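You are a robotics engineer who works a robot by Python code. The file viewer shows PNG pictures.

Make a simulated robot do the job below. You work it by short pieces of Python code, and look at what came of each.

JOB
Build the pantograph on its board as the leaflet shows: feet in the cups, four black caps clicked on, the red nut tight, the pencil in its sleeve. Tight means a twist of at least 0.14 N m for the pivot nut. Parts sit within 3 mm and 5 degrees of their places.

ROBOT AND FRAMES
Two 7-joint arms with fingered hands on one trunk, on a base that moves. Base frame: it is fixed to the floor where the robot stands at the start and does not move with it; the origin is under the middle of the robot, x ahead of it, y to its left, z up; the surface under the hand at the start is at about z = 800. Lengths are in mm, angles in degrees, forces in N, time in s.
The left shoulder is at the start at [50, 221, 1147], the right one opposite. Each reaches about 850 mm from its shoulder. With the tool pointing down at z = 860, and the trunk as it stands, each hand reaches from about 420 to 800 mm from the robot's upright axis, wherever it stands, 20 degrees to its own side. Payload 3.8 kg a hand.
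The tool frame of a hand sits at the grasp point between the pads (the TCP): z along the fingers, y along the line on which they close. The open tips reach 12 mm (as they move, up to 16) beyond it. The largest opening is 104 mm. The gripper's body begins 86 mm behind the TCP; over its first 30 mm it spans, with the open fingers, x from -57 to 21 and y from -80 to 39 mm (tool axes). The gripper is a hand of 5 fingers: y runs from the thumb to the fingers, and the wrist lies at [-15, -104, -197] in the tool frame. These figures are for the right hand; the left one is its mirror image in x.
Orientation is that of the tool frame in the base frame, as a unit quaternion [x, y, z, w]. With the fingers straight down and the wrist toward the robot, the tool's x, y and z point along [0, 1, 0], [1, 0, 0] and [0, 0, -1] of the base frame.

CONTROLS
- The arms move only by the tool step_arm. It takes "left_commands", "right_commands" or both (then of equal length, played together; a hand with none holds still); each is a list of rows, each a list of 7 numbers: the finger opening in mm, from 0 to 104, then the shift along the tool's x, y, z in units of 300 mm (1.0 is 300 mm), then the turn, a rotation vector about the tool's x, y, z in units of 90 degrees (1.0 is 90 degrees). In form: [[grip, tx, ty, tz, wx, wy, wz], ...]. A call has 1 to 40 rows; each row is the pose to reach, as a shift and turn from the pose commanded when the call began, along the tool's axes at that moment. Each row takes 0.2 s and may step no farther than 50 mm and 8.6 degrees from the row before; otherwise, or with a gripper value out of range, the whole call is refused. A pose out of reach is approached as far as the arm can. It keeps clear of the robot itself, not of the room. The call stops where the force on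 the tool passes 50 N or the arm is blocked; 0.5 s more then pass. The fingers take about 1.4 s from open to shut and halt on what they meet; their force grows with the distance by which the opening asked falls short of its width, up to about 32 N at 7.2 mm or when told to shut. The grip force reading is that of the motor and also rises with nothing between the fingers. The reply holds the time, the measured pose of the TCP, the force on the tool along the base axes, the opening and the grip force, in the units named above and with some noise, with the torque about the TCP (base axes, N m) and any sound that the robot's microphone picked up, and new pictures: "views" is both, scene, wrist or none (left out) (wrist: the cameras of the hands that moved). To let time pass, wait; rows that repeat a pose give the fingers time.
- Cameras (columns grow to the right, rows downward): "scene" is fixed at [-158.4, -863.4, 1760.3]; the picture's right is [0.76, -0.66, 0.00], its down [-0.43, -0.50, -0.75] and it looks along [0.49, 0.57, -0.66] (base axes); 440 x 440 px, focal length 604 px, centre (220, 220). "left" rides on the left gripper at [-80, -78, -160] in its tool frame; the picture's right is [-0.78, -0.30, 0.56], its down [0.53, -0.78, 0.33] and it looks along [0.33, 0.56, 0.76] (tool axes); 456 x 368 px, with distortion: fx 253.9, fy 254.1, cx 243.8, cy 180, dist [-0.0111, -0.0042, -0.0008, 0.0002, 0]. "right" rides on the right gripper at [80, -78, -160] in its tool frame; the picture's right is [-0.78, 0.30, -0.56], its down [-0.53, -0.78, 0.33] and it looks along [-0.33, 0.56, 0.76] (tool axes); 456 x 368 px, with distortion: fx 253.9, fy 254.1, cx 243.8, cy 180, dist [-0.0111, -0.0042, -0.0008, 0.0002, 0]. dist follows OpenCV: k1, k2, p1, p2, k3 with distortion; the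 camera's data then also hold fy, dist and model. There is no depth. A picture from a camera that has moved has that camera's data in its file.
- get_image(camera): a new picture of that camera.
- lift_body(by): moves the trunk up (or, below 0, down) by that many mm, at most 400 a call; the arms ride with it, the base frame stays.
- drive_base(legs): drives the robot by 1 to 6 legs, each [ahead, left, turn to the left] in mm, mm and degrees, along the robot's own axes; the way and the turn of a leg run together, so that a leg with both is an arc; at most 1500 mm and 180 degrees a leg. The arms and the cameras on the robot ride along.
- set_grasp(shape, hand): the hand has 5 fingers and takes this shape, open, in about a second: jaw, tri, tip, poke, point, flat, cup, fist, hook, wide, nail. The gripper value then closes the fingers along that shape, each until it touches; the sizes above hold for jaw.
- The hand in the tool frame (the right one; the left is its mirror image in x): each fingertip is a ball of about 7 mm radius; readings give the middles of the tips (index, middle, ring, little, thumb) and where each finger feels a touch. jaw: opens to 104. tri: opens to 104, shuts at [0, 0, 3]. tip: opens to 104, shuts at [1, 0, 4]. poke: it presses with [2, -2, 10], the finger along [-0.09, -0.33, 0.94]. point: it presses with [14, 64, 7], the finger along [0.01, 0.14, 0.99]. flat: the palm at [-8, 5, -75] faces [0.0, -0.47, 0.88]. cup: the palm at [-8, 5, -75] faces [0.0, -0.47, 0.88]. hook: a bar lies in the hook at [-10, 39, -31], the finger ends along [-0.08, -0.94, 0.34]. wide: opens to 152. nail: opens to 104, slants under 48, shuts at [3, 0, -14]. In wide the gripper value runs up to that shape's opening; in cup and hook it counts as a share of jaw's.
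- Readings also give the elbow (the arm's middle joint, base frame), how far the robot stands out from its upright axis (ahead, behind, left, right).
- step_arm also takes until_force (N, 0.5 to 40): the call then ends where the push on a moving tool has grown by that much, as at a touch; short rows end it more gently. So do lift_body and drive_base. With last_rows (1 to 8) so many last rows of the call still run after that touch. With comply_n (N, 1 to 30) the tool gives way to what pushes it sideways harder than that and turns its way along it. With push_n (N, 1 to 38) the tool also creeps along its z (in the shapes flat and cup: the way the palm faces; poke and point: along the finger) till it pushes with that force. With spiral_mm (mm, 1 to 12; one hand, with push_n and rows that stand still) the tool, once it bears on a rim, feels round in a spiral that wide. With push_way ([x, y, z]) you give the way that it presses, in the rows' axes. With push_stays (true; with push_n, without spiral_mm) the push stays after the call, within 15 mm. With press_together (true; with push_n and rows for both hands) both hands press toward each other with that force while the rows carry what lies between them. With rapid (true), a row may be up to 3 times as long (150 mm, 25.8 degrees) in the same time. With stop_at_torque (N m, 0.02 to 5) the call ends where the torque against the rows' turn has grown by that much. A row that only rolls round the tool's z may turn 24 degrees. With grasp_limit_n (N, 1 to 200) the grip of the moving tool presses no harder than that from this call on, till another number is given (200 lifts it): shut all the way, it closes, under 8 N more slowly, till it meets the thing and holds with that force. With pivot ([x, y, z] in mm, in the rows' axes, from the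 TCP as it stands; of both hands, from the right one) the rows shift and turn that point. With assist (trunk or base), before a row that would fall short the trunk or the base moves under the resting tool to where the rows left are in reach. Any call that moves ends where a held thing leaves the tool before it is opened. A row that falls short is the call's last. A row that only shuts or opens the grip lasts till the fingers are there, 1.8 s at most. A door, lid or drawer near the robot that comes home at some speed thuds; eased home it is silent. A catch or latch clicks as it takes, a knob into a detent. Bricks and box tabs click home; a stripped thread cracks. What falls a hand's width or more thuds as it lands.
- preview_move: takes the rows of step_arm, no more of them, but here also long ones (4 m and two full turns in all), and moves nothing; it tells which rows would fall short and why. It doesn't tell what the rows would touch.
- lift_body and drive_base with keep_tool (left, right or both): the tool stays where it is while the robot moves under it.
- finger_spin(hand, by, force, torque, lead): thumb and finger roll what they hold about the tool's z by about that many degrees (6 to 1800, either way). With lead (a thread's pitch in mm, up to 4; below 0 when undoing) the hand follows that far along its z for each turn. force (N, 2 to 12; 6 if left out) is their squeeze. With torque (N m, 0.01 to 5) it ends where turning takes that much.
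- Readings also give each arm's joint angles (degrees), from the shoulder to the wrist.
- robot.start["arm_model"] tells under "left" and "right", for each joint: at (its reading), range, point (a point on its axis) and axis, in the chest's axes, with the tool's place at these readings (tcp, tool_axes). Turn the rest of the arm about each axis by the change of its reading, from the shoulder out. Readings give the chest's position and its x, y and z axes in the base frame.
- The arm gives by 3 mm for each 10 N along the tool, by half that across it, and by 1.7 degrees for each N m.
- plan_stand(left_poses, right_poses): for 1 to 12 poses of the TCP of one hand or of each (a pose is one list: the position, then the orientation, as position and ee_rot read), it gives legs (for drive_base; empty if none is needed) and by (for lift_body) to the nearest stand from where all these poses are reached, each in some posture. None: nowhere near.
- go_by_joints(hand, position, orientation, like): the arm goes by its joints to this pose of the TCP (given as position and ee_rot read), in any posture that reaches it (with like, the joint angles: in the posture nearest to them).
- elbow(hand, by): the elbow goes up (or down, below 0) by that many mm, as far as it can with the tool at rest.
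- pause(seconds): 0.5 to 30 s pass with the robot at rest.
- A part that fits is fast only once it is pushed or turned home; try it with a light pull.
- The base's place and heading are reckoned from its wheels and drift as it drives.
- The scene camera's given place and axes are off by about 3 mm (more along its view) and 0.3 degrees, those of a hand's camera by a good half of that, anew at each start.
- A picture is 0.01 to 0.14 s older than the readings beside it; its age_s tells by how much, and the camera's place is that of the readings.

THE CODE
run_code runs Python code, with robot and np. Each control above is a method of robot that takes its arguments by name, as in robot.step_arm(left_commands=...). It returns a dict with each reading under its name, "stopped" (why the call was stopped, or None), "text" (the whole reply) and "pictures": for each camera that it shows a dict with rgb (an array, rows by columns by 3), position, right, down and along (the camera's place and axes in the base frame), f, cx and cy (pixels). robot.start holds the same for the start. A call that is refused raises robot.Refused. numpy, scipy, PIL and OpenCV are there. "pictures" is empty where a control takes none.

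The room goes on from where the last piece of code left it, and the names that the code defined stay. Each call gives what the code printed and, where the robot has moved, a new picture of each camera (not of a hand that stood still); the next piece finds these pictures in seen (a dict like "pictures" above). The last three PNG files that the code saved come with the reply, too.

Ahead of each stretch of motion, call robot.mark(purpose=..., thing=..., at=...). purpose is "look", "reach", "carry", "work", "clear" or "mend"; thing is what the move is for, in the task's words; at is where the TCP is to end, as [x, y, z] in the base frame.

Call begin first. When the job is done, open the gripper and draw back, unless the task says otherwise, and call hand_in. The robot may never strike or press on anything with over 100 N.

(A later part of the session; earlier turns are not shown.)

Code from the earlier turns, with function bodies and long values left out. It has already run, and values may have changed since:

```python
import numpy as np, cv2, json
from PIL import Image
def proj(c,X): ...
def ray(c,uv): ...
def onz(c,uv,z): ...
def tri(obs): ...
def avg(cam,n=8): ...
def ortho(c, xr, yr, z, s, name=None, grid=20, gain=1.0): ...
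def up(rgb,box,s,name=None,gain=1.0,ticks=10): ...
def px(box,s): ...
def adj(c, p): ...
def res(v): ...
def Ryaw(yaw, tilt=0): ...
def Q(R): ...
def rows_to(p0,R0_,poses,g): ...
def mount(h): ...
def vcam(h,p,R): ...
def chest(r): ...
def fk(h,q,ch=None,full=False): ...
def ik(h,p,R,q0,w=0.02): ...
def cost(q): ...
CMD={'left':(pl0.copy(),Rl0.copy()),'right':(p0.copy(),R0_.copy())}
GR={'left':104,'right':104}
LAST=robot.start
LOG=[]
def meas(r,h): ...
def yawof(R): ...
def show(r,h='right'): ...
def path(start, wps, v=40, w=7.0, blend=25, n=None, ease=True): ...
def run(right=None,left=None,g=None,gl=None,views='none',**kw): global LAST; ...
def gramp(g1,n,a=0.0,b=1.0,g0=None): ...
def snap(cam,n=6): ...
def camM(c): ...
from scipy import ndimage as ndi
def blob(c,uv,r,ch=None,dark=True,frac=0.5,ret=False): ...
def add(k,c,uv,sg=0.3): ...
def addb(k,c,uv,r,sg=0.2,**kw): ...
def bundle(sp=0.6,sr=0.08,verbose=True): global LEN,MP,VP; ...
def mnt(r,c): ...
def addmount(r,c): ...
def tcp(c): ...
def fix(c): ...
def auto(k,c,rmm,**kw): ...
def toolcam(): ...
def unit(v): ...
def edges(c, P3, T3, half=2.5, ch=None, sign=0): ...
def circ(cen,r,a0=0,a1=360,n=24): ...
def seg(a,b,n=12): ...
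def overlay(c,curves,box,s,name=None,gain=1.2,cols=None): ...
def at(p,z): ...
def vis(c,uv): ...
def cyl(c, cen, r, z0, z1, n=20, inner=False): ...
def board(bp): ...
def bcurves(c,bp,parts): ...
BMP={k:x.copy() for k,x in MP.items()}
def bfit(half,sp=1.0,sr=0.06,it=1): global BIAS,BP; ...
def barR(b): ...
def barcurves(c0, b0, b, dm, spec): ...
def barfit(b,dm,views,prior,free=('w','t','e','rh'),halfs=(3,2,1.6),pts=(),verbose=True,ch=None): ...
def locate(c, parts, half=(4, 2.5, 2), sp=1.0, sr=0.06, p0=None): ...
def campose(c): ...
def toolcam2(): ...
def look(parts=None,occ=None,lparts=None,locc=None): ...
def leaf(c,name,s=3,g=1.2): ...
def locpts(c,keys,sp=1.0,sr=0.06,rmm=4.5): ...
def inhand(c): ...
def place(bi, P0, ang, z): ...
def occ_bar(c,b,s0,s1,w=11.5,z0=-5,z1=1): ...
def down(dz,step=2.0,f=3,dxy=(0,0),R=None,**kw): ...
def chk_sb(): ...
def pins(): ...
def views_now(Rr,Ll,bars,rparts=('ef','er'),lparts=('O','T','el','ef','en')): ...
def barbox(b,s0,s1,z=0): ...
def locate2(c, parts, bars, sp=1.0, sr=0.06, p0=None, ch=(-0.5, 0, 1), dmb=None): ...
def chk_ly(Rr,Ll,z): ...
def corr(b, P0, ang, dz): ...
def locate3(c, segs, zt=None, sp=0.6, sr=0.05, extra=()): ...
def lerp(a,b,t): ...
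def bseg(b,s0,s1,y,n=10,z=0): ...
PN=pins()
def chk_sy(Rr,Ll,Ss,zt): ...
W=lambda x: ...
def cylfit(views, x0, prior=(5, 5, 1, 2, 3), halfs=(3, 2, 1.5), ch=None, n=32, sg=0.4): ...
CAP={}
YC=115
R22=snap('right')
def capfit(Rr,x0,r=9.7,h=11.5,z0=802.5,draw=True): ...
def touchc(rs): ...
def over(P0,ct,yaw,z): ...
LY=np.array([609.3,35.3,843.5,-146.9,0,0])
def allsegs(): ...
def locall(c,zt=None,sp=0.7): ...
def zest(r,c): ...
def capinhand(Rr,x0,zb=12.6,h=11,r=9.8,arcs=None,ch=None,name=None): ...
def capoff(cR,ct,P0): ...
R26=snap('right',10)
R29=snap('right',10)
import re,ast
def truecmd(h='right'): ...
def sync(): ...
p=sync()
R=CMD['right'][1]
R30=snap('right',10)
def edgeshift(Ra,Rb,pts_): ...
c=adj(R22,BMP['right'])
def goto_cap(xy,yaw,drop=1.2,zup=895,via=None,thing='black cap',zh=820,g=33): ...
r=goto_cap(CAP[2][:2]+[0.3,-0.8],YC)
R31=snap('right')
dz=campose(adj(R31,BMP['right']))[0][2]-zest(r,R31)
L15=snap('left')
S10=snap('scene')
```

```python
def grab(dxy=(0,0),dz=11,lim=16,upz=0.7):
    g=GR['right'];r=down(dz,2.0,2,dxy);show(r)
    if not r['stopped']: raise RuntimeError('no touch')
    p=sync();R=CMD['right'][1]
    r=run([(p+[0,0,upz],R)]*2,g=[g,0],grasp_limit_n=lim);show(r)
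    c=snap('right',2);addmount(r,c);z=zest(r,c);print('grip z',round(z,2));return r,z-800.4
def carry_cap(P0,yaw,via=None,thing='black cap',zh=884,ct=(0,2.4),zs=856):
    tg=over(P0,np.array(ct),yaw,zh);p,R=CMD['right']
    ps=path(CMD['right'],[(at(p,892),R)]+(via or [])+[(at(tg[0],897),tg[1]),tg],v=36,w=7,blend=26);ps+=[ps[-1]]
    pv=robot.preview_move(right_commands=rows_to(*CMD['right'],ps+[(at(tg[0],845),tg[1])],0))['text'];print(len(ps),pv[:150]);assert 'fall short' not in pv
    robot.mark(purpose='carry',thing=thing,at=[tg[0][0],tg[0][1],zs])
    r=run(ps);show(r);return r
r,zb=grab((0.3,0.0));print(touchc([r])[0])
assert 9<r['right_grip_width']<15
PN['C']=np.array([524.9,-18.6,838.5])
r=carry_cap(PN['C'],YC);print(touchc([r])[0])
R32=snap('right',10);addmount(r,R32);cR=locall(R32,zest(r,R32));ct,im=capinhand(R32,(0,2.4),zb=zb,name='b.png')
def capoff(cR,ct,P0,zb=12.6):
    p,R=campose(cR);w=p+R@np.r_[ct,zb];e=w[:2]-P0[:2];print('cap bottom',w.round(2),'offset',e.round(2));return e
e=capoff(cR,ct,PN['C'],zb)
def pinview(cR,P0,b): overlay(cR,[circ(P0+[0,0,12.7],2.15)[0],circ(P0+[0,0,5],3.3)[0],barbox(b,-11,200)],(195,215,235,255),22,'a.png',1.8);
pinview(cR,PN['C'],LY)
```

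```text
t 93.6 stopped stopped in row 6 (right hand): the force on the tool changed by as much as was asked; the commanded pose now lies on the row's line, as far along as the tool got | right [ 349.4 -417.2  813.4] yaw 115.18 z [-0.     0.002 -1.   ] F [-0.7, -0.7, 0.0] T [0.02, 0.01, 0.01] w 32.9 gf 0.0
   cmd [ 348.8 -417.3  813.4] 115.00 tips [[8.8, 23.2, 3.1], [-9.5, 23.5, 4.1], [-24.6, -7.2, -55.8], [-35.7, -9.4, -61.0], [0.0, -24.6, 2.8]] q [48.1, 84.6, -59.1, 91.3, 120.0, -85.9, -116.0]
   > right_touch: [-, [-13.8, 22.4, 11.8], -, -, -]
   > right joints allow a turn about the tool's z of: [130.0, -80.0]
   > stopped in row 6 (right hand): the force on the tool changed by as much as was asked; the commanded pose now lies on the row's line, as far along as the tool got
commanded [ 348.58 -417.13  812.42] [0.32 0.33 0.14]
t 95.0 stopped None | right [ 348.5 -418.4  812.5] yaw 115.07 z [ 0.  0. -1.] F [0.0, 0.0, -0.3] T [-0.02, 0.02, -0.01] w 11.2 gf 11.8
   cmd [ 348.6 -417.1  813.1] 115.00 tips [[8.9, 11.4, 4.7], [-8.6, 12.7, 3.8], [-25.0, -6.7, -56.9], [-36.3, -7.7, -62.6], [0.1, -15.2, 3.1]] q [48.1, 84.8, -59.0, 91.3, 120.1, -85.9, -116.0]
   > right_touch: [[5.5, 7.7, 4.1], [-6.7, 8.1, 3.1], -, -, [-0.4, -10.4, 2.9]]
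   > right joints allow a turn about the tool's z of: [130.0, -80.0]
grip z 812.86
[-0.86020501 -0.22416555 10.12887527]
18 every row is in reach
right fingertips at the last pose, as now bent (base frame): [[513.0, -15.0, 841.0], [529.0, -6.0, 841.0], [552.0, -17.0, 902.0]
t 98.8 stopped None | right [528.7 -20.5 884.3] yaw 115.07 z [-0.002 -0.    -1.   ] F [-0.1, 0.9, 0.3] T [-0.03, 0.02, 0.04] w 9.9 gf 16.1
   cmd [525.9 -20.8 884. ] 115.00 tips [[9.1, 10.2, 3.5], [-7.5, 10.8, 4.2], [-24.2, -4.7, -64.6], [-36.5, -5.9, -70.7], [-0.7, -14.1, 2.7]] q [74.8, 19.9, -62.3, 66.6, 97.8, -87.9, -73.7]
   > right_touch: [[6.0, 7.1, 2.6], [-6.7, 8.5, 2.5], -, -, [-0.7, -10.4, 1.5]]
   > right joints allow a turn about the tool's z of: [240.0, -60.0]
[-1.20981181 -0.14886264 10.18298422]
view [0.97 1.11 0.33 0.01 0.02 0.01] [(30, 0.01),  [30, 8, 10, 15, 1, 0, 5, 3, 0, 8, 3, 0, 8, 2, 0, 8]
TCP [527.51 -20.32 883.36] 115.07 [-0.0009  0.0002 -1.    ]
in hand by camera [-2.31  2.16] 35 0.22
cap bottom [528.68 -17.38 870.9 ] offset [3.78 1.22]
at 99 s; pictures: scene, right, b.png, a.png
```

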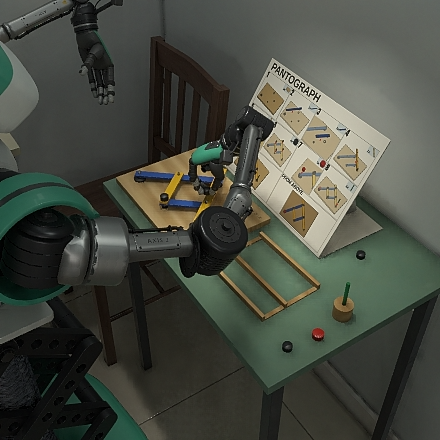

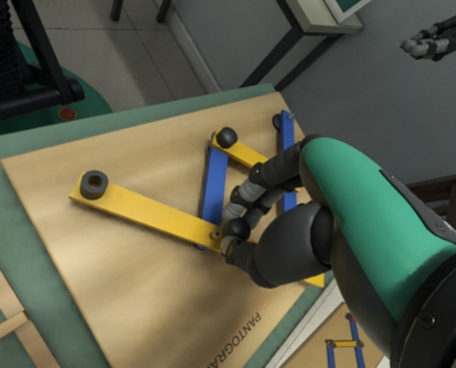

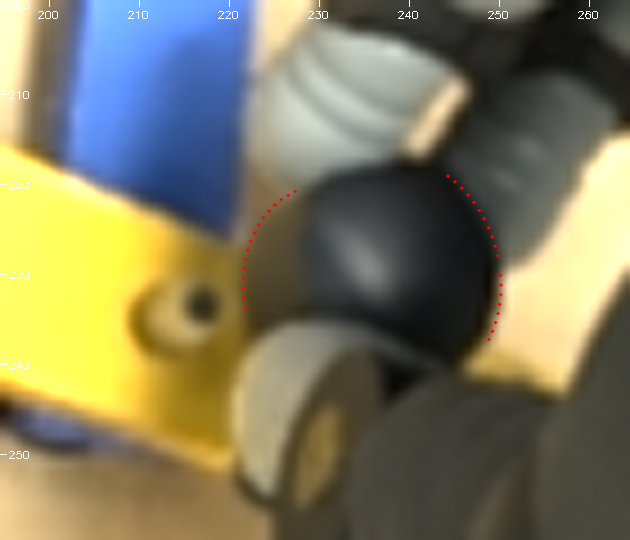

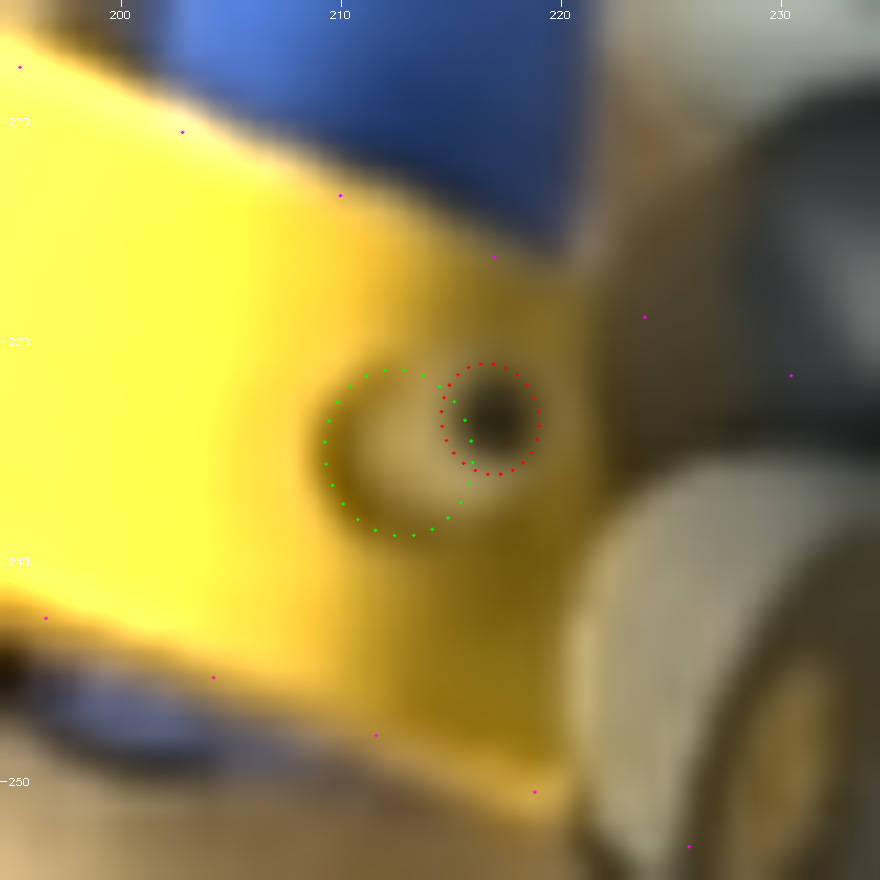

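```python
S11=snap('scene',16);L16=snap('left',12);cS=adj(S11,BMP['scene']);cL=adj(L16,BMP['left']+np.array([-0.1,-0.4,-1,0.02,0.03,-0.08]))
p,R=campose(cR)
def capmodel(c,ct,zb,h=11,n=24):
    w=p+R@np.r_[ct,zb];return cyl(c,w,9.8,w[2],w[2]+h,n)[0]
cands=[((-2.31,2.16),12.46),((-0.6,0.5),8.9)]
u=proj(cS,p).astype(int);overlay(cS,[capmodel(cS,*k) for k in cands],(u[0]-15,u[1]-15,u[0]+15,u[1]+15),30,'a.png',2.2)
u=proj(cL,p).astype(int);print(u);overlay(cL,[capmodel(cL,*k) for k in cands],(416,u[1]-20,456,u[1]+20),22,'b.png',2.2)
Image.fromarray(np.hstack([up(x['rgb'],(210,195,270,260),9,None,g) for x,g in ((R26,2.4),(R32,1.8))])).save('c.png')
```

```text
[450  97]
at 99 s; pictures: a.png, b.png, c.png
```

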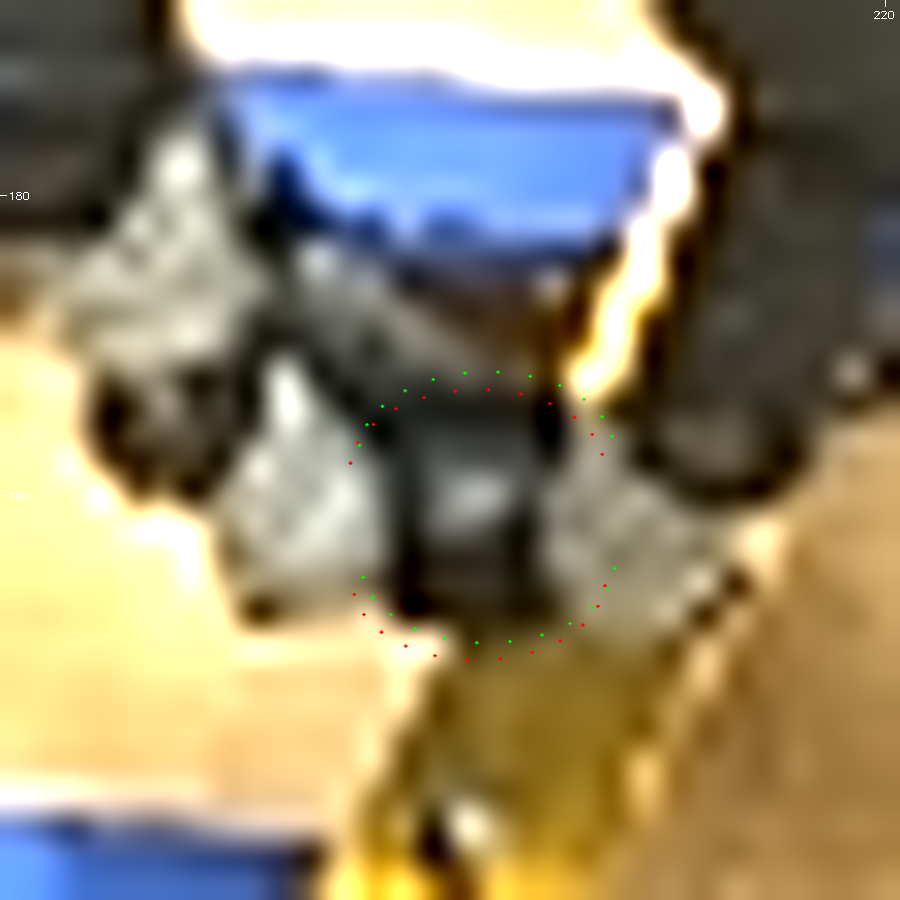

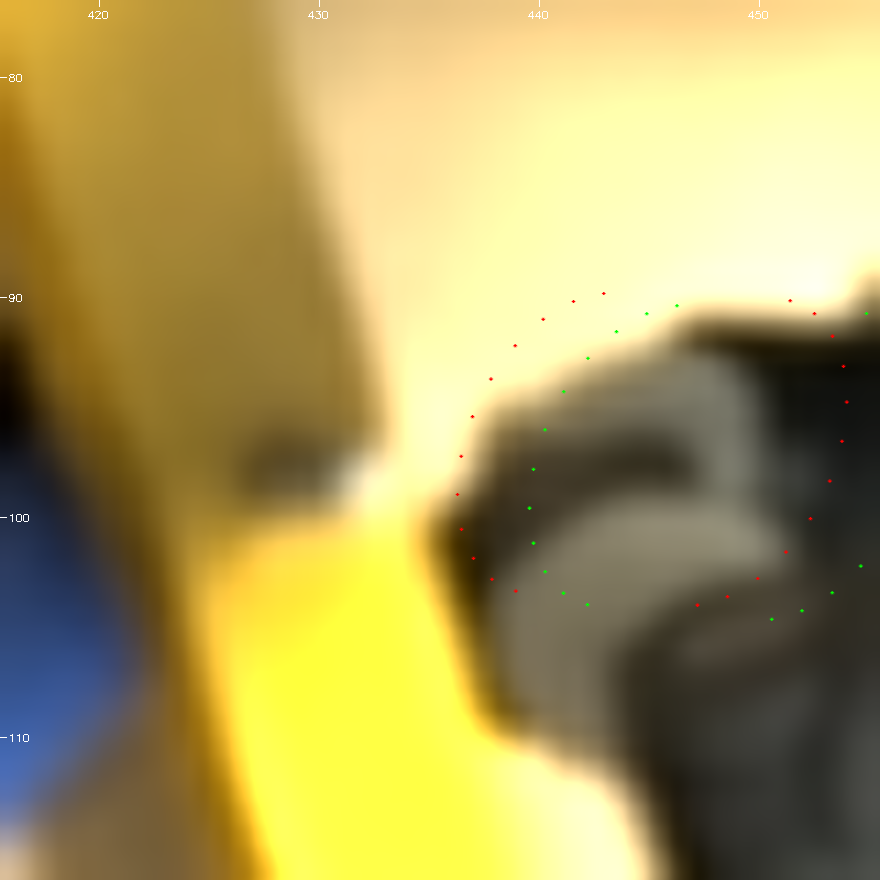

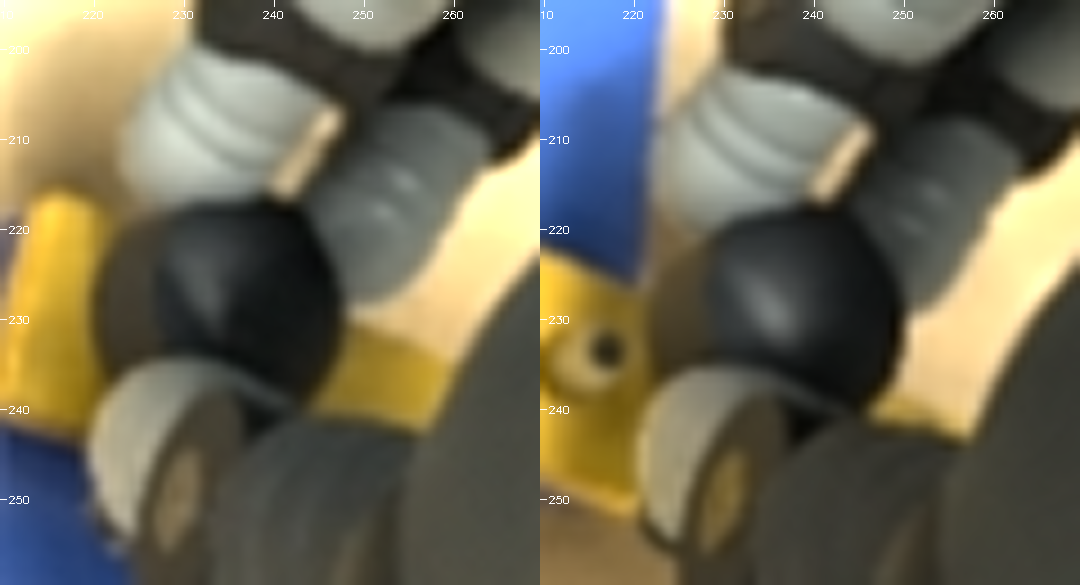

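```python
def capseat(Rr,rs,name='b.png',zb0=None):
    # height in the fingers from touch (sideways place) and camera (ray)
    tc=np.mean([touchc([r])[0][:2] for r in rs],0)+[0.45,1.1]
    ca,_=capinhand(Rr,tc,zb=12.5);d=np.array([0.49,-0.47]);dl=float(np.clip((tc-ca)@d/(d@d),-1,5))
    zb=12.5-dl if zb0 is None else zb0
    ct,im=capinhand(Rr,tc,zb=zb,name=name);print('touch',tc.round(2),'zb',round(zb,2));return ct,zb
RT=[LOG[-1],LOG[-2]]
ct,zb=capseat(R32,RT);e=capoff(cR,ct,PN['C'],zb)
p,R=CMD['right'];tg=(at(p[:2]-e,851.2+zb+2.5),R)
r=run(path(CMD['right'],[tg],v=10)+[tg]);show(r);RT=[r,RT[0]]
R33=snap('right',10);addmount(r,R33);cR=locall(R33,zest(r,R33));ct,zb=capseat(R33,RT);e=capoff(cR,ct,PN['C'],zb)
```

```text
in hand by camera [-2.32  2.13] 34 0.19
in hand by camera [-0.94  0.4 ] 33 0.11
touch [-0.59  0.91] zb 9.41
cap bottom [528.18 -19.56 873.95] offset [ 3.28 -0.96]
t 100.3 stopped None | right [522.8 -19.6 862.3] yaw 115.18 z [ 0.  0. -1.] F [0.5, 0.2, -1.0] T [-0.03, -0.04, -0.01] w 10.0 gf 16.2
   cmd [522.6 -19.8 863.1] 115.00 tips [[9.4, 10.8, 4.0], [-7.5, 10.8, 4.2], [-24.8, -4.1, -64.8], [-36.5, -5.9, -70.7], [0.9, -13.0, 1.7]] q [73.8, 20.7, -64.5, 67.2, 98.4, -85.4, -74.8]
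   > right_touch: [[6.1, 8.1, 3.6], [-5.8, 7.7, 2.9], -, -, [0.7, -8.9, 1.7]]
   > right joints allow a turn about the tool's z of: [240.0, -60.0]
view [ 0.41 -0.07  0.21  0.07  0.02  0.03] [(30, - [30, 9, 9, 14, 1, 0, 2, 3, 0, 8, 3, 0, 8, 1, 0, 8]
TCP [523.51 -19.95 862.09] 115.11 [ 0.0001 -0.0006 -1.    ]
in hand by camera [-1.43  3.01] 35 0.39
in hand by camera [0.14 1.35] 34 0.2
touch [0.04 1.28] zb 9.17
cap bottom [522.81 -18.79 852.92] offset [-2.09 -0.19]
at 100 s; pictures: scene, right, b.png
```

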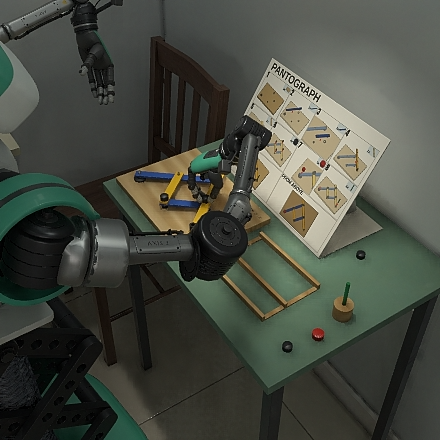

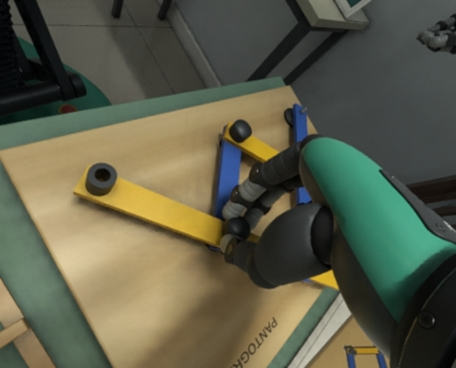

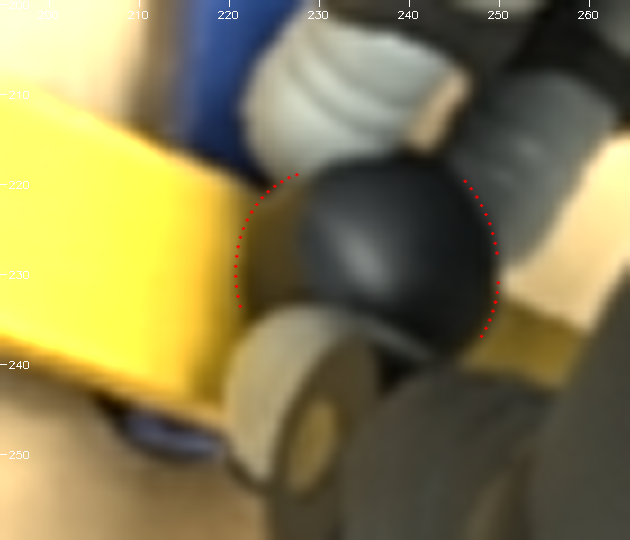

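```python
robot.mark(purpose='work',thing='black cap: press onto its pin',at=[524.6,-19.7,853])
def setdown(e,dz=12,f=4):
    p,R=CMD['right'];q=at(p[:2]-e,p[2])
    zs=[0.2,0.6]+list(np.arange(1.8,dz+0.1,1.2))
    r=run([(q-[0,0,z],R) for z in zs],until_force=f)
    if r['stopped']: CMD['right']=(q,R);sync()
    show(r);return r
r=setdown(e*0.9)
def status(P0,zb0=None):
    Rr=snap('right',10);addmount(LAST,Rr);cR=locall(Rr,(LAST['right_position'][2]+campose(adj(Rr,BMP['right']))[0][2])/2);ct,zb=capseat(Rr,[LAST],zb0=zb0);e=capoff(cR,ct,P0,zb);return cR,ct,zb,e
cR,ct,zb_,e=status(PN['C'],zb)
```

```text
commanded [524.76 -19.58 855.9 ] [0.27 0.31 0.12]
t 103.0 stopped stopped in row 11 (right hand): the force on the tool changed by as much as was asked; the commanded pose now lies on the row's line, as far along as the tool got | right [524.4 -18.8 855.6] yaw 115.18 z [-0.     0.002 -1.   ] F [-0.3, -1.2, 2.5] T [0.01, 0.0, 0.0] w 10.3 gf 15.9
   cmd [524.8 -19.6 855.9] 115.00 tips [[9.0, 9.5, 4.5], [-7.5, 10.8, 4.2], [-24.8, -4.1, -64.8], [-36.5, -5.9, -70.7], [-0.1, -12.8, 2.2]] q [73.3, 20.1, -64.5, 66.0, 98.0, -85.0, -75.6]
   > right_touch: [[5.9, 6.5, 3.3], [-6.3, 7.8, 3.1], -, -, [0.7, -9.5, 0.4]]
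   > right joints allow a turn about the tool's z of: [240.0, -60.0]
   > stopped in row 11 (right hand): the force on the tool changed by as much as was asked; the commanded pose now lies on the row's line, as far along as the tool got
view [-0.95  0.89  0.57  0.05 -0.04 -0.  ] [(29, - [29, 9, 9, 13, 2, 0, 2, 3, 0, 8, 3, 0, 8, 2, 0, 7]
TCP [525.18 -19.   855.34] 115.06 [-0.0006  0.0009 -1.    ]
in hand by camera [-2.1   2.68] 34 0.21
in hand by camera [-0.52  0.9 ] 34 0.2
touch [-0.58  0.95] zb 9.17
cap bottom [525.26 -17.96 846.17] offset [0.36 0.64]
at 103 s; pictures: scene, right, b.png
```

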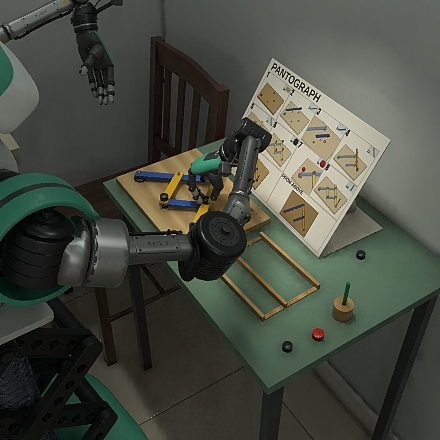

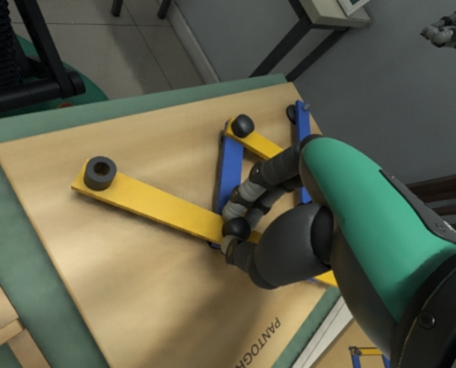

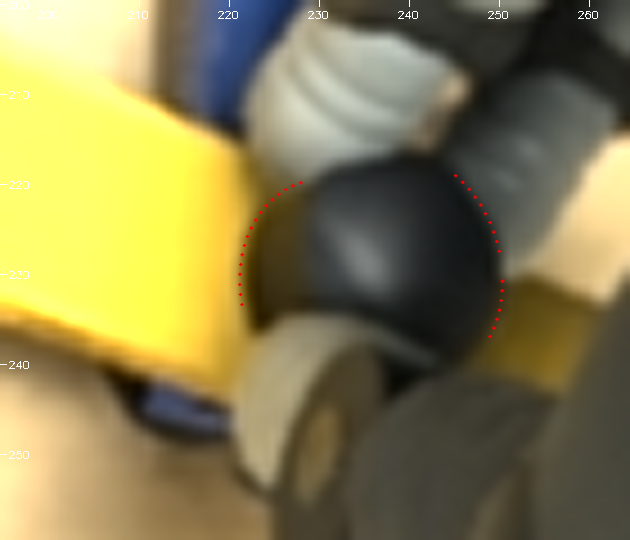

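```python
def press(n=14,rows=7):
    r=run([CMD['right']]*rows,push_n=n);show(r);sync();return r
r=press();cR,ct,zb_,e=status(PN['C'])
```

```text
t 104.5 stopped None | right [524.7 -18.8 854. ] yaw 115.18 z [ 0.005  0.005 -1.   ] F [-2.4, -2.0, 12.9] T [0.07, -0.02, 0.04] w 11.4 gf 15.9
   cmd [524.8 -19.6 855.9] 115.00 tips [[8.9, 9.6, 2.5], [-9.1, 10.2, 3.3], [-24.8, -4.1, -64.8], [-36.5, -5.9, -70.7], [0.4, -13.8, 1.7]] q [73.1, 20.0, -64.4, 65.7, 97.9, -84.8, -76.2]
   > left_mean force: [-0.16, 0.21, 0.05]
   > right_mean force: [-1.47, -0.51, 11.19]
   > right_touch: [[5.3, 6.8, 2.6], [-9.1, 6.6, 6.4], -, -, [0.1, -10.2, 1.6]]
   > right joints allow a turn about the tool's z of: [240.0, -50.0]
commanded [525.01 -19.91 846.88] [0.32 0.21 0.33]
view [-0.29  0.76 -0.23  0.04  0.    0.02] [(29, - [29, 8, 9, 13, 2, 0, 2, 3, 0, 8, 3, 0, 8, 2, 0, 7]
TCP [524.82 -18.45 853.92] 115.21 [ 0.0036  0.0067 -1.    ]
in hand by camera [-2.69  2.79] 34 0.31
in hand by camera [-0.99  0.93] 33 0.1
touch [-1.35  0.78] zb 9.02
cap bottom [525.35 -17.12 844.91] offset [0.45 1.48]
at 105 s; pictures: scene, b.png
```

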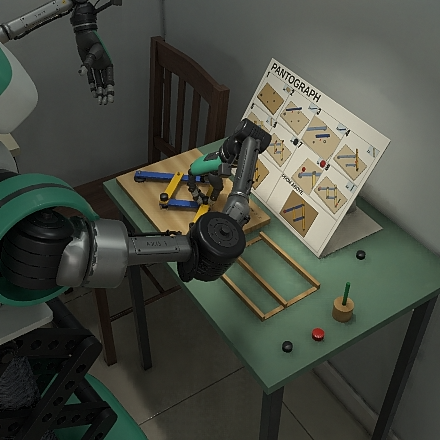

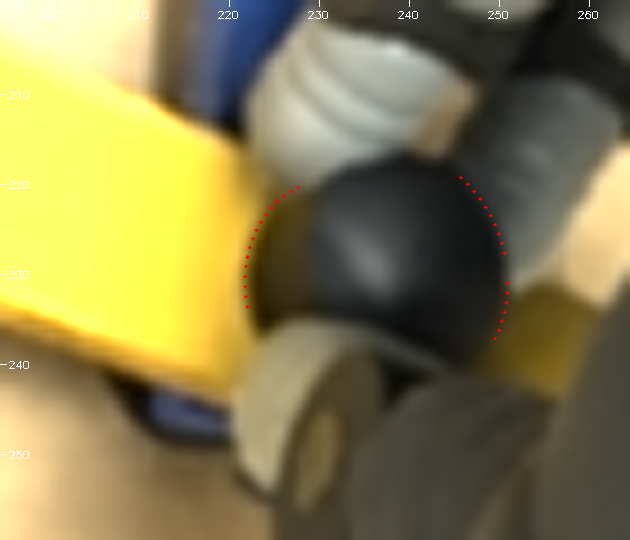

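```python
robot.mark(purpose='mend',thing='black cap: grip higher and press home',at=[524.8,-19.4,855])
p,R=CMD['right'];q=np.array([524.7,-19.5,857.8])
r=run([(at(q,852),R),(at(q,854.5),R),(at(q,854.5),R),(q,R),(q,R),(q,R)],g=[0,0,25,25,25,0],grasp_limit_n=22);show(r)
r=press(15,8);cR,ct,zb_,e=status(PN['C'])
```

```text
t 107.5 stopped None | right [524.6 -19.5 857.2] yaw 114.96 z [ 0.    -0.002 -1.   ] F [0.3, -0.2, -0.4] T [0.02, 0.02, -0.01] w 14.3 gf 9.6
   cmd [524.7 -19.5 857.8] 115.00 tips [[9.1, 11.4, 4.1], [-8.6, 14.4, 4.3], [-25.0, -7.5, -55.3], [-35.8, -7.9, -61.5], [-0.3, -15.9, 2.9]] q [73.2, 20.3, -64.2, 66.5, 97.8, -85.2, -75.3]
   > left_mean force: [0.09, 0.14, -0.14]
   > right_mean force: [-0.04, 0.22, 0.22]
   > right_touch: [[5.3, 7.0, 3.2], [-6.0, 8.9, 2.2], -, -, [-0.5, -9.9, 1.4]]
   > right joints allow a turn about the tool's z of: [240.0, -60.0]
t 109.2 stopped None | right [525.1 -18.4 853.7] yaw 115.18 z [ 0.005  0.005 -1.   ] F [-2.8, -1.9, 14.7] T [0.03, -0.03, 0.04] w 12.4 gf 22.0
   cmd [524.7 -19.5 857.8] 115.00 tips [[9.6, 8.9, 3.0], [-9.5, 11.1, 2.4], [-25.4, -5.2, -65.8], [-37.3, -6.0, -70.1], [0.7, -12.4, 2.2]] q [72.7, 20.1, -64.1, 66.0, 97.6, -84.8, -76.2]
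   > left_mean force: [-0.2, -0.3, -0.06]
   > right_mean force: [-1.21, -0.97, 11.81]
   > right_touch: [[5.9, 5.6, 3.2], [-7.5, 8.1, 4.1], -, -, [1.7, -8.4, 2.1]]
   > right joints allow a turn about the tool's z of: [240.0, -60.0]
commanded [523.95 -20.   845.32] [0.39 0.35 0.41]
view [-0.53  0.99  0.01  0.02  0.    0.04] [(29, 0 [29, 8, 9, 13, 2, 0, 2, 3, 0, 8, 3, 0, 8, 2, 0, 7]
TCP [524.25 -18.84 852.98] 115.24 [ 0.0048  0.0066 -1.    ]
in hand by camera [-4.03  4.21] 31 0.38
in hand by camera [-1.64  1.44] 30 0.09
touch [-1.67  1.39] zb 7.5
cap bottom [525.16 -16.79 845.49] offset [0.26 1.81]
at 109 s; pictures: scene, b.png
```

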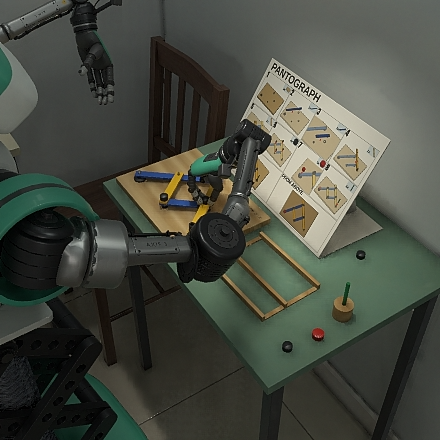

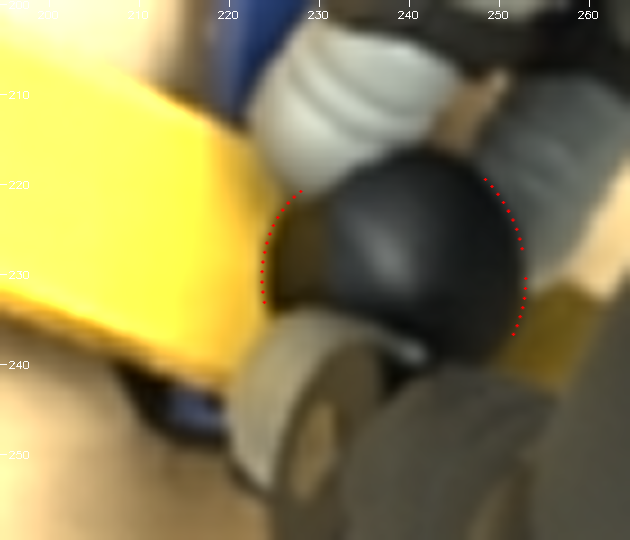

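```python
robot.mark(purpose='mend',thing='black cap: press home from the top',at=[524.7,-19,867])
q=np.array([524.7,-19.3,0])
r=run([(at(q,z),R) for z in (850,853.5,853.5,862,871,872,872)],g=[0,0,26,26,26,26,0],grasp_limit_n=8);show(r)
R34=snap('right',10);addmount(r,R34);cR=locall(R34,zest(r,R34))
S12=snap('scene',16);cS=adj(S12,BMP['scene'])
overlay(cR,[cyl(cR,PN['C'],9.8,845,856,40)[0],cyl(cR,PN['T'],9.8,845,856,40)[0]],(195,115,275,260),7,'a.png',1.5)
overlay(cS,[np.concatenate([cyl(cS,PN[k],9.8,844.5,855.5,24)[0] for k in 'TC'])],(150,175,225,215),14,'b.png',1.5);
```

```text
t 113.0 stopped None | right [525.9 -19.5 872.1] yaw 115.18 z [-0.002 -0.002 -1.   ] F [0.0, -0.1, -0.6] T [0.01, 0.01, -0.05] w 0.0 gf 7.7
   cmd [524.7 -19.3 872. ] 115.00 tips [[8.0, 3.6, 3.5], [-7.6, 2.2, 4.8], [-25.4, -7.2, -56.8], [-37.8, -8.1, -63.3], [-0.3, -6.1, 3.3]] q [74.1, 20.1, -63.2, 66.8, 97.8, -86.6, -74.3]
   > right joints allow a turn about the tool's z of: [240.0, -60.0]
view [ 1.42 -0.1  -0.18  0.07  0.04 -0.01] [(30, - [30, 8, 9, 15, 1, 0, 4, 3, 0, 8, 3, 0, 8, 2, 0, 8]
TCP [526.2  -19.31 870.93] 115.06 [-0.0009  0.0002 -1.    ]
at 113 s; pictures: scene, right, a.png, b.png
```

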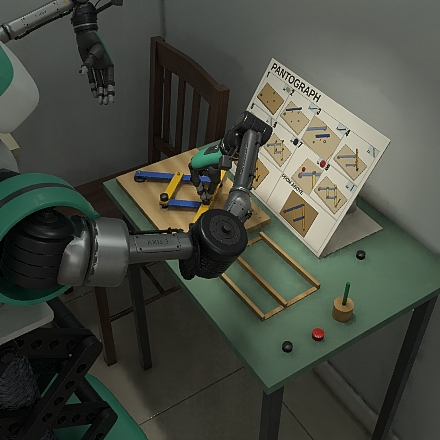

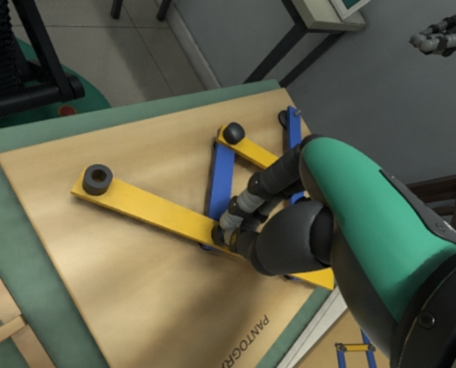

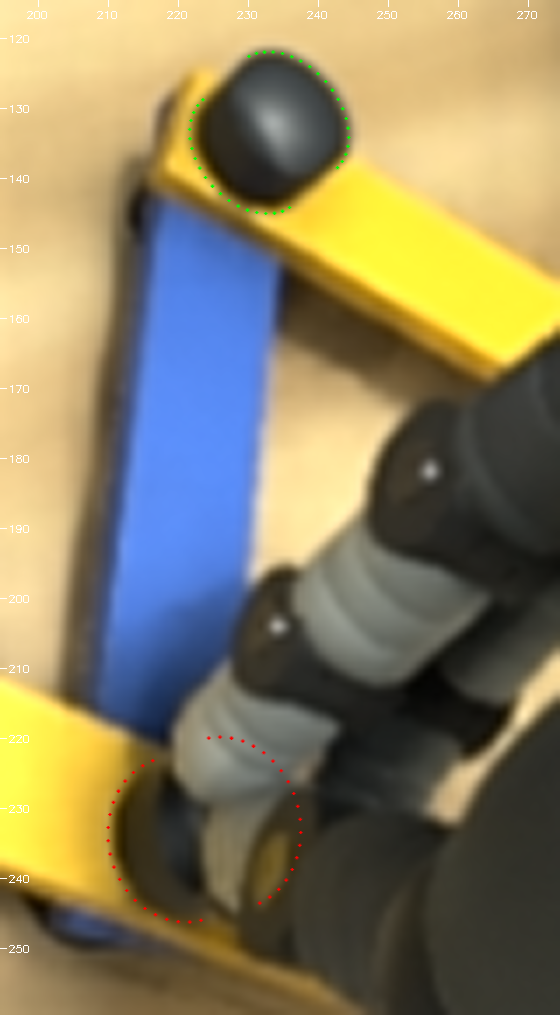

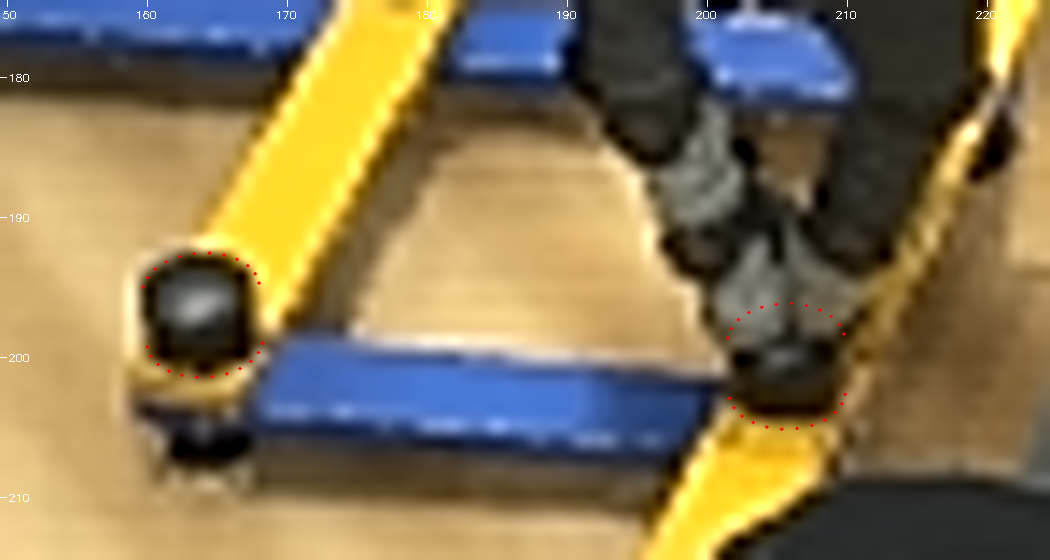

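```python
p,R=CMD['right'];q=p+[-0.6,0.5,0]
r=run([(q-[0,0,z],R) for z in (1.5,3,4,4,4,4,4,4,4,4,4,4)],push_n=18);show(r);sync()
R35=snap('right',10);addmount(r,R35);cR=locall(R35,(r['right_position'][2]+campose(adj(R35,BMP['right']))[0][2])/2)
overlay(cR,[cyl(cR,PN['C'],9.8,845,856,40)[0],cyl(cR,PN['T'],9.8,845,856,40)[0]],(195,115,275,260),7,'a.png',1.5);
```

```text
t 115.5 stopped None | right [526.1 -18.3 868.6] yaw 114.96 z [ 0.008 -0.    -1.   ] F [1.1, -1.4, 16.6] T [-0.08, -0.05, -0.01] w 0.0 gf 5.0
   cmd [524.1 -18.8 868. ] 115.00 tips [[9.1, 1.2, 3.8], [-9.3, 0.1, 3.1], [-25.0, -4.9, -62.0], [-37.1, -7.4, -66.8], [-0.4, -7.3, 3.3]] q [73.7, 20.0, -63.1, 66.6, 97.3, -86.0, -74.8]
   > left_mean force: [-0.04, -0.09, 0.18]
   > right_mean force: [1.31, -1.31, 17.96]
   > right_touch: [-, [-5.6, -3.3, 7.0], -, -, [-0.4, -6.8, 7.7]]
   > right joints allow a turn about the tool's z of: [240.0, -60.0]
   > heard: snap
commanded [524.56 -19.46 858.46] [0.28 0.2  0.17]
view [-0.34  0.79 -0.26 -0.01  0.01 -0.02] [(29, 0 [29, 8, 9, 14, 1, 0, 3, 3, 0, 8, 3, 0, 8, 2, 0, 8]
TCP [526.38 -18.38 867.49] 115.0 [ 0.0082  0.0027 -1.    ]
at 116 s; pictures: scene, right, a.png
```

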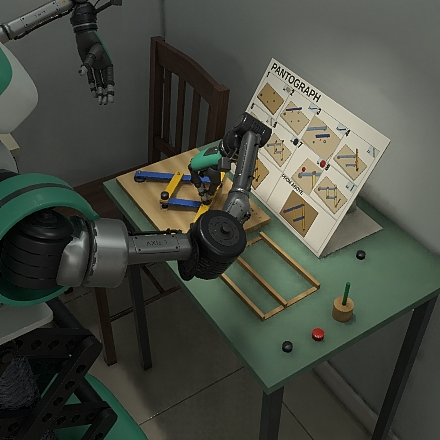

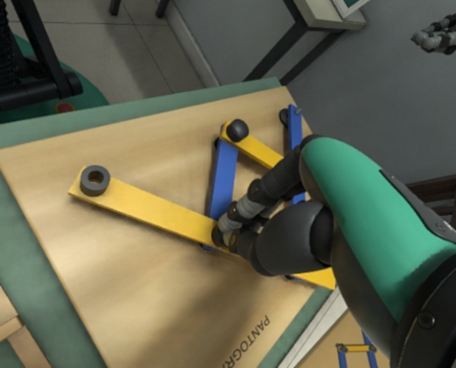

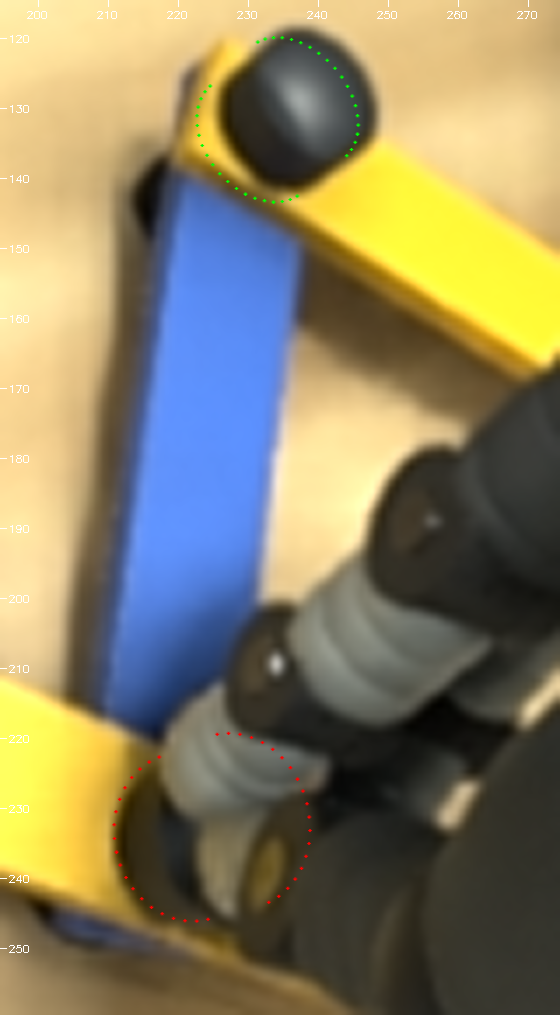

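```python
S13=snap('scene',16);L17=snap('left',12);cL=locall(L17,sp=1.0)
Image.fromarray(np.hstack([up(x['rgb'],(150,165,195,215),12,None,1.5) for x in (S12,S13)])).save('a.png')
Image.fromarray(np.hstack([up(x['rgb'],(345,110,405,165),9,None,1.5) for x in (L15,L17)])).save('b.png')
xT=cylfit([cR,cL,adj(S13,BMP['scene'])],[459.5,56,848,9.5,11],prior=(5,5,5,0.3,0.3))
c15=locall(L15,sp=1.0);c34=locall(R34,871.5);xT0=cylfit([c34,c15,adj(S12,BMP['scene'])],[459,56,845,9.5,11],prior=(5,5,5,0.3,0.3))
```

```text
view [ 0.69 -0.92  1.99  0.01 -0.01 -0.01] [(30, - [30, 39, 14, 5, 8, 8, 8, 8, 7, 7, 8, 8, 8, 8, 8, 8]
cyl [459.79  55.37 849.81   9.42  10.9 ] [(32, 0.12), (32, 0.2), (32, 0.1)]
view [-0.7  -1.15  1.28  0.01 -0.02 -0.06] [(30, - [30, 39, 15, 5, 8, 8, 8, 8, 8, 8, 8, 8, 8, 8, 8, 8]
view [ 1.43 -0.11 -0.19  0.07  0.04 -0.01] [(30, - [30, 8, 9, 15, 1, 0, 4, 3, 0, 8, 3, 0, 8, 2, 0, 8]
TCP [526.2  -19.33 870.96] 115.06 [-0.0009  0.     -1.    ]
cyl [458.69  56.03 845.42   9.4   10.92] [(32, 0.1), (32, 0.2), (32, 0.1)]
at 116 s; pictures: a.png, b.png
```

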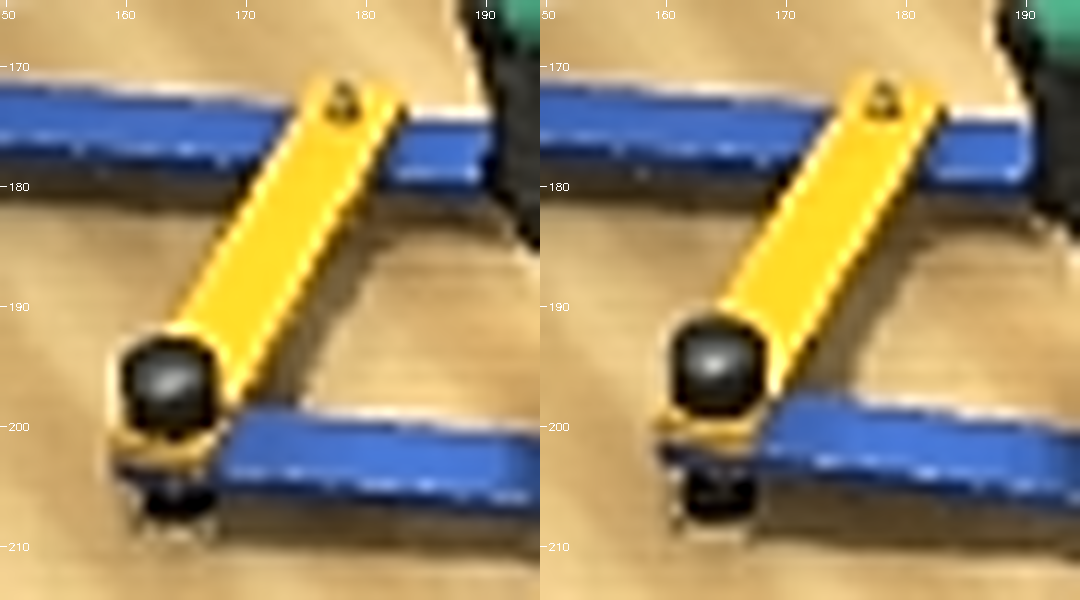

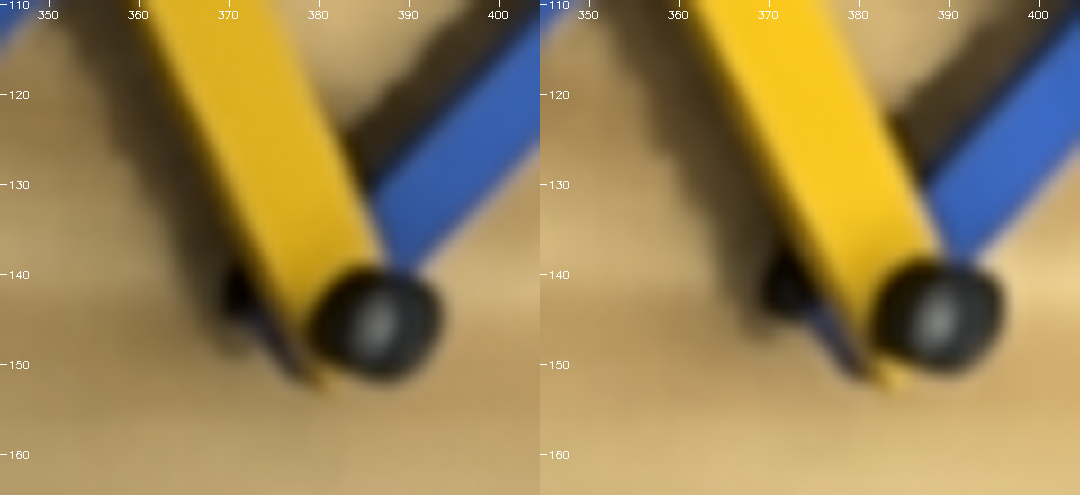

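```python
robot.mark(purpose='clear',thing='black cap',at=[524.5,-19.3,874])
p,R=CMD['right']
r=run([(at(p,z),R) for z in (861,863.5,865.5,867,868.5,870,872,875)]);show(r)
R36=snap('right',10);addmount(r,R36);cR=locall(R36,zest(r,R36));S14=snap('scene',16);L18=snap('left',12);cL=locall(L18,sp=1.0)
xT=cylfit([cR,cL,adj(S14,BMP['scene'])],[459,56,846,9.5,11],prior=(5,5,5,0.3,0.3))
Image.fromarray(np.hstack([up(x['rgb'],(150,165,195,215),12,None,1.5) for x in (S12,S14)])).save('a.png')
overlay(cR,[cyl(cR,PN['C'],9.5,845.4,856.3,40)[0],cyl(cR,PN['T'],9.5,845.4,856.3,40)[0]],(195,115,275,260),7,'b.png',1.5);
```

```text
t 117.6 stopped None | right [524.5 -20.6 876. ] yaw 114.96 z [ 0.002 -0.002 -1.   ] F [-0.4, -0.1, -0.6] T [0.01, -0.01, 0.02] w 0.0 gf 8.2
   cmd [524.6 -19.5 875. ] 115.00 tips [[7.8, 0.1, 2.3], [-9.4, 2.1, 3.7], [-25.0, -5.9, -62.6], [-35.3, -7.9, -68.1], [-1.6, -6.6, 3.2]] q [74.1, 20.1, -62.6, 67.2, 97.6, -87.1, -73.8]
   > right joints allow a turn about the tool's z of: [240.0, -60.0]
view [ 0.28  0.34  0.16  0.08  0.01 -0.02] [(30, - [30, 7, 9, 15, 1, 0, 4, 3, 0, 8, 3, 0, 8, 2, 0, 8]
TCP [525.52 -19.13 874.95] 115.02 [ 0.      0.0001 -1.    ]
view [ 0.01  0.12  0.26 -0.02  0.02 -0.02] [(30, - [30, 39, 15, 5, 8, 8, 8, 8, 7, 8, 8, 8, 8, 8, 8, 8]
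cyl [459.02  56.5  845.41   9.4   10.88] [(32, 0.1), (32, 0.18), (32, 0.1)]
at 122 s; pictures: scene, right, a.png, b.png
```

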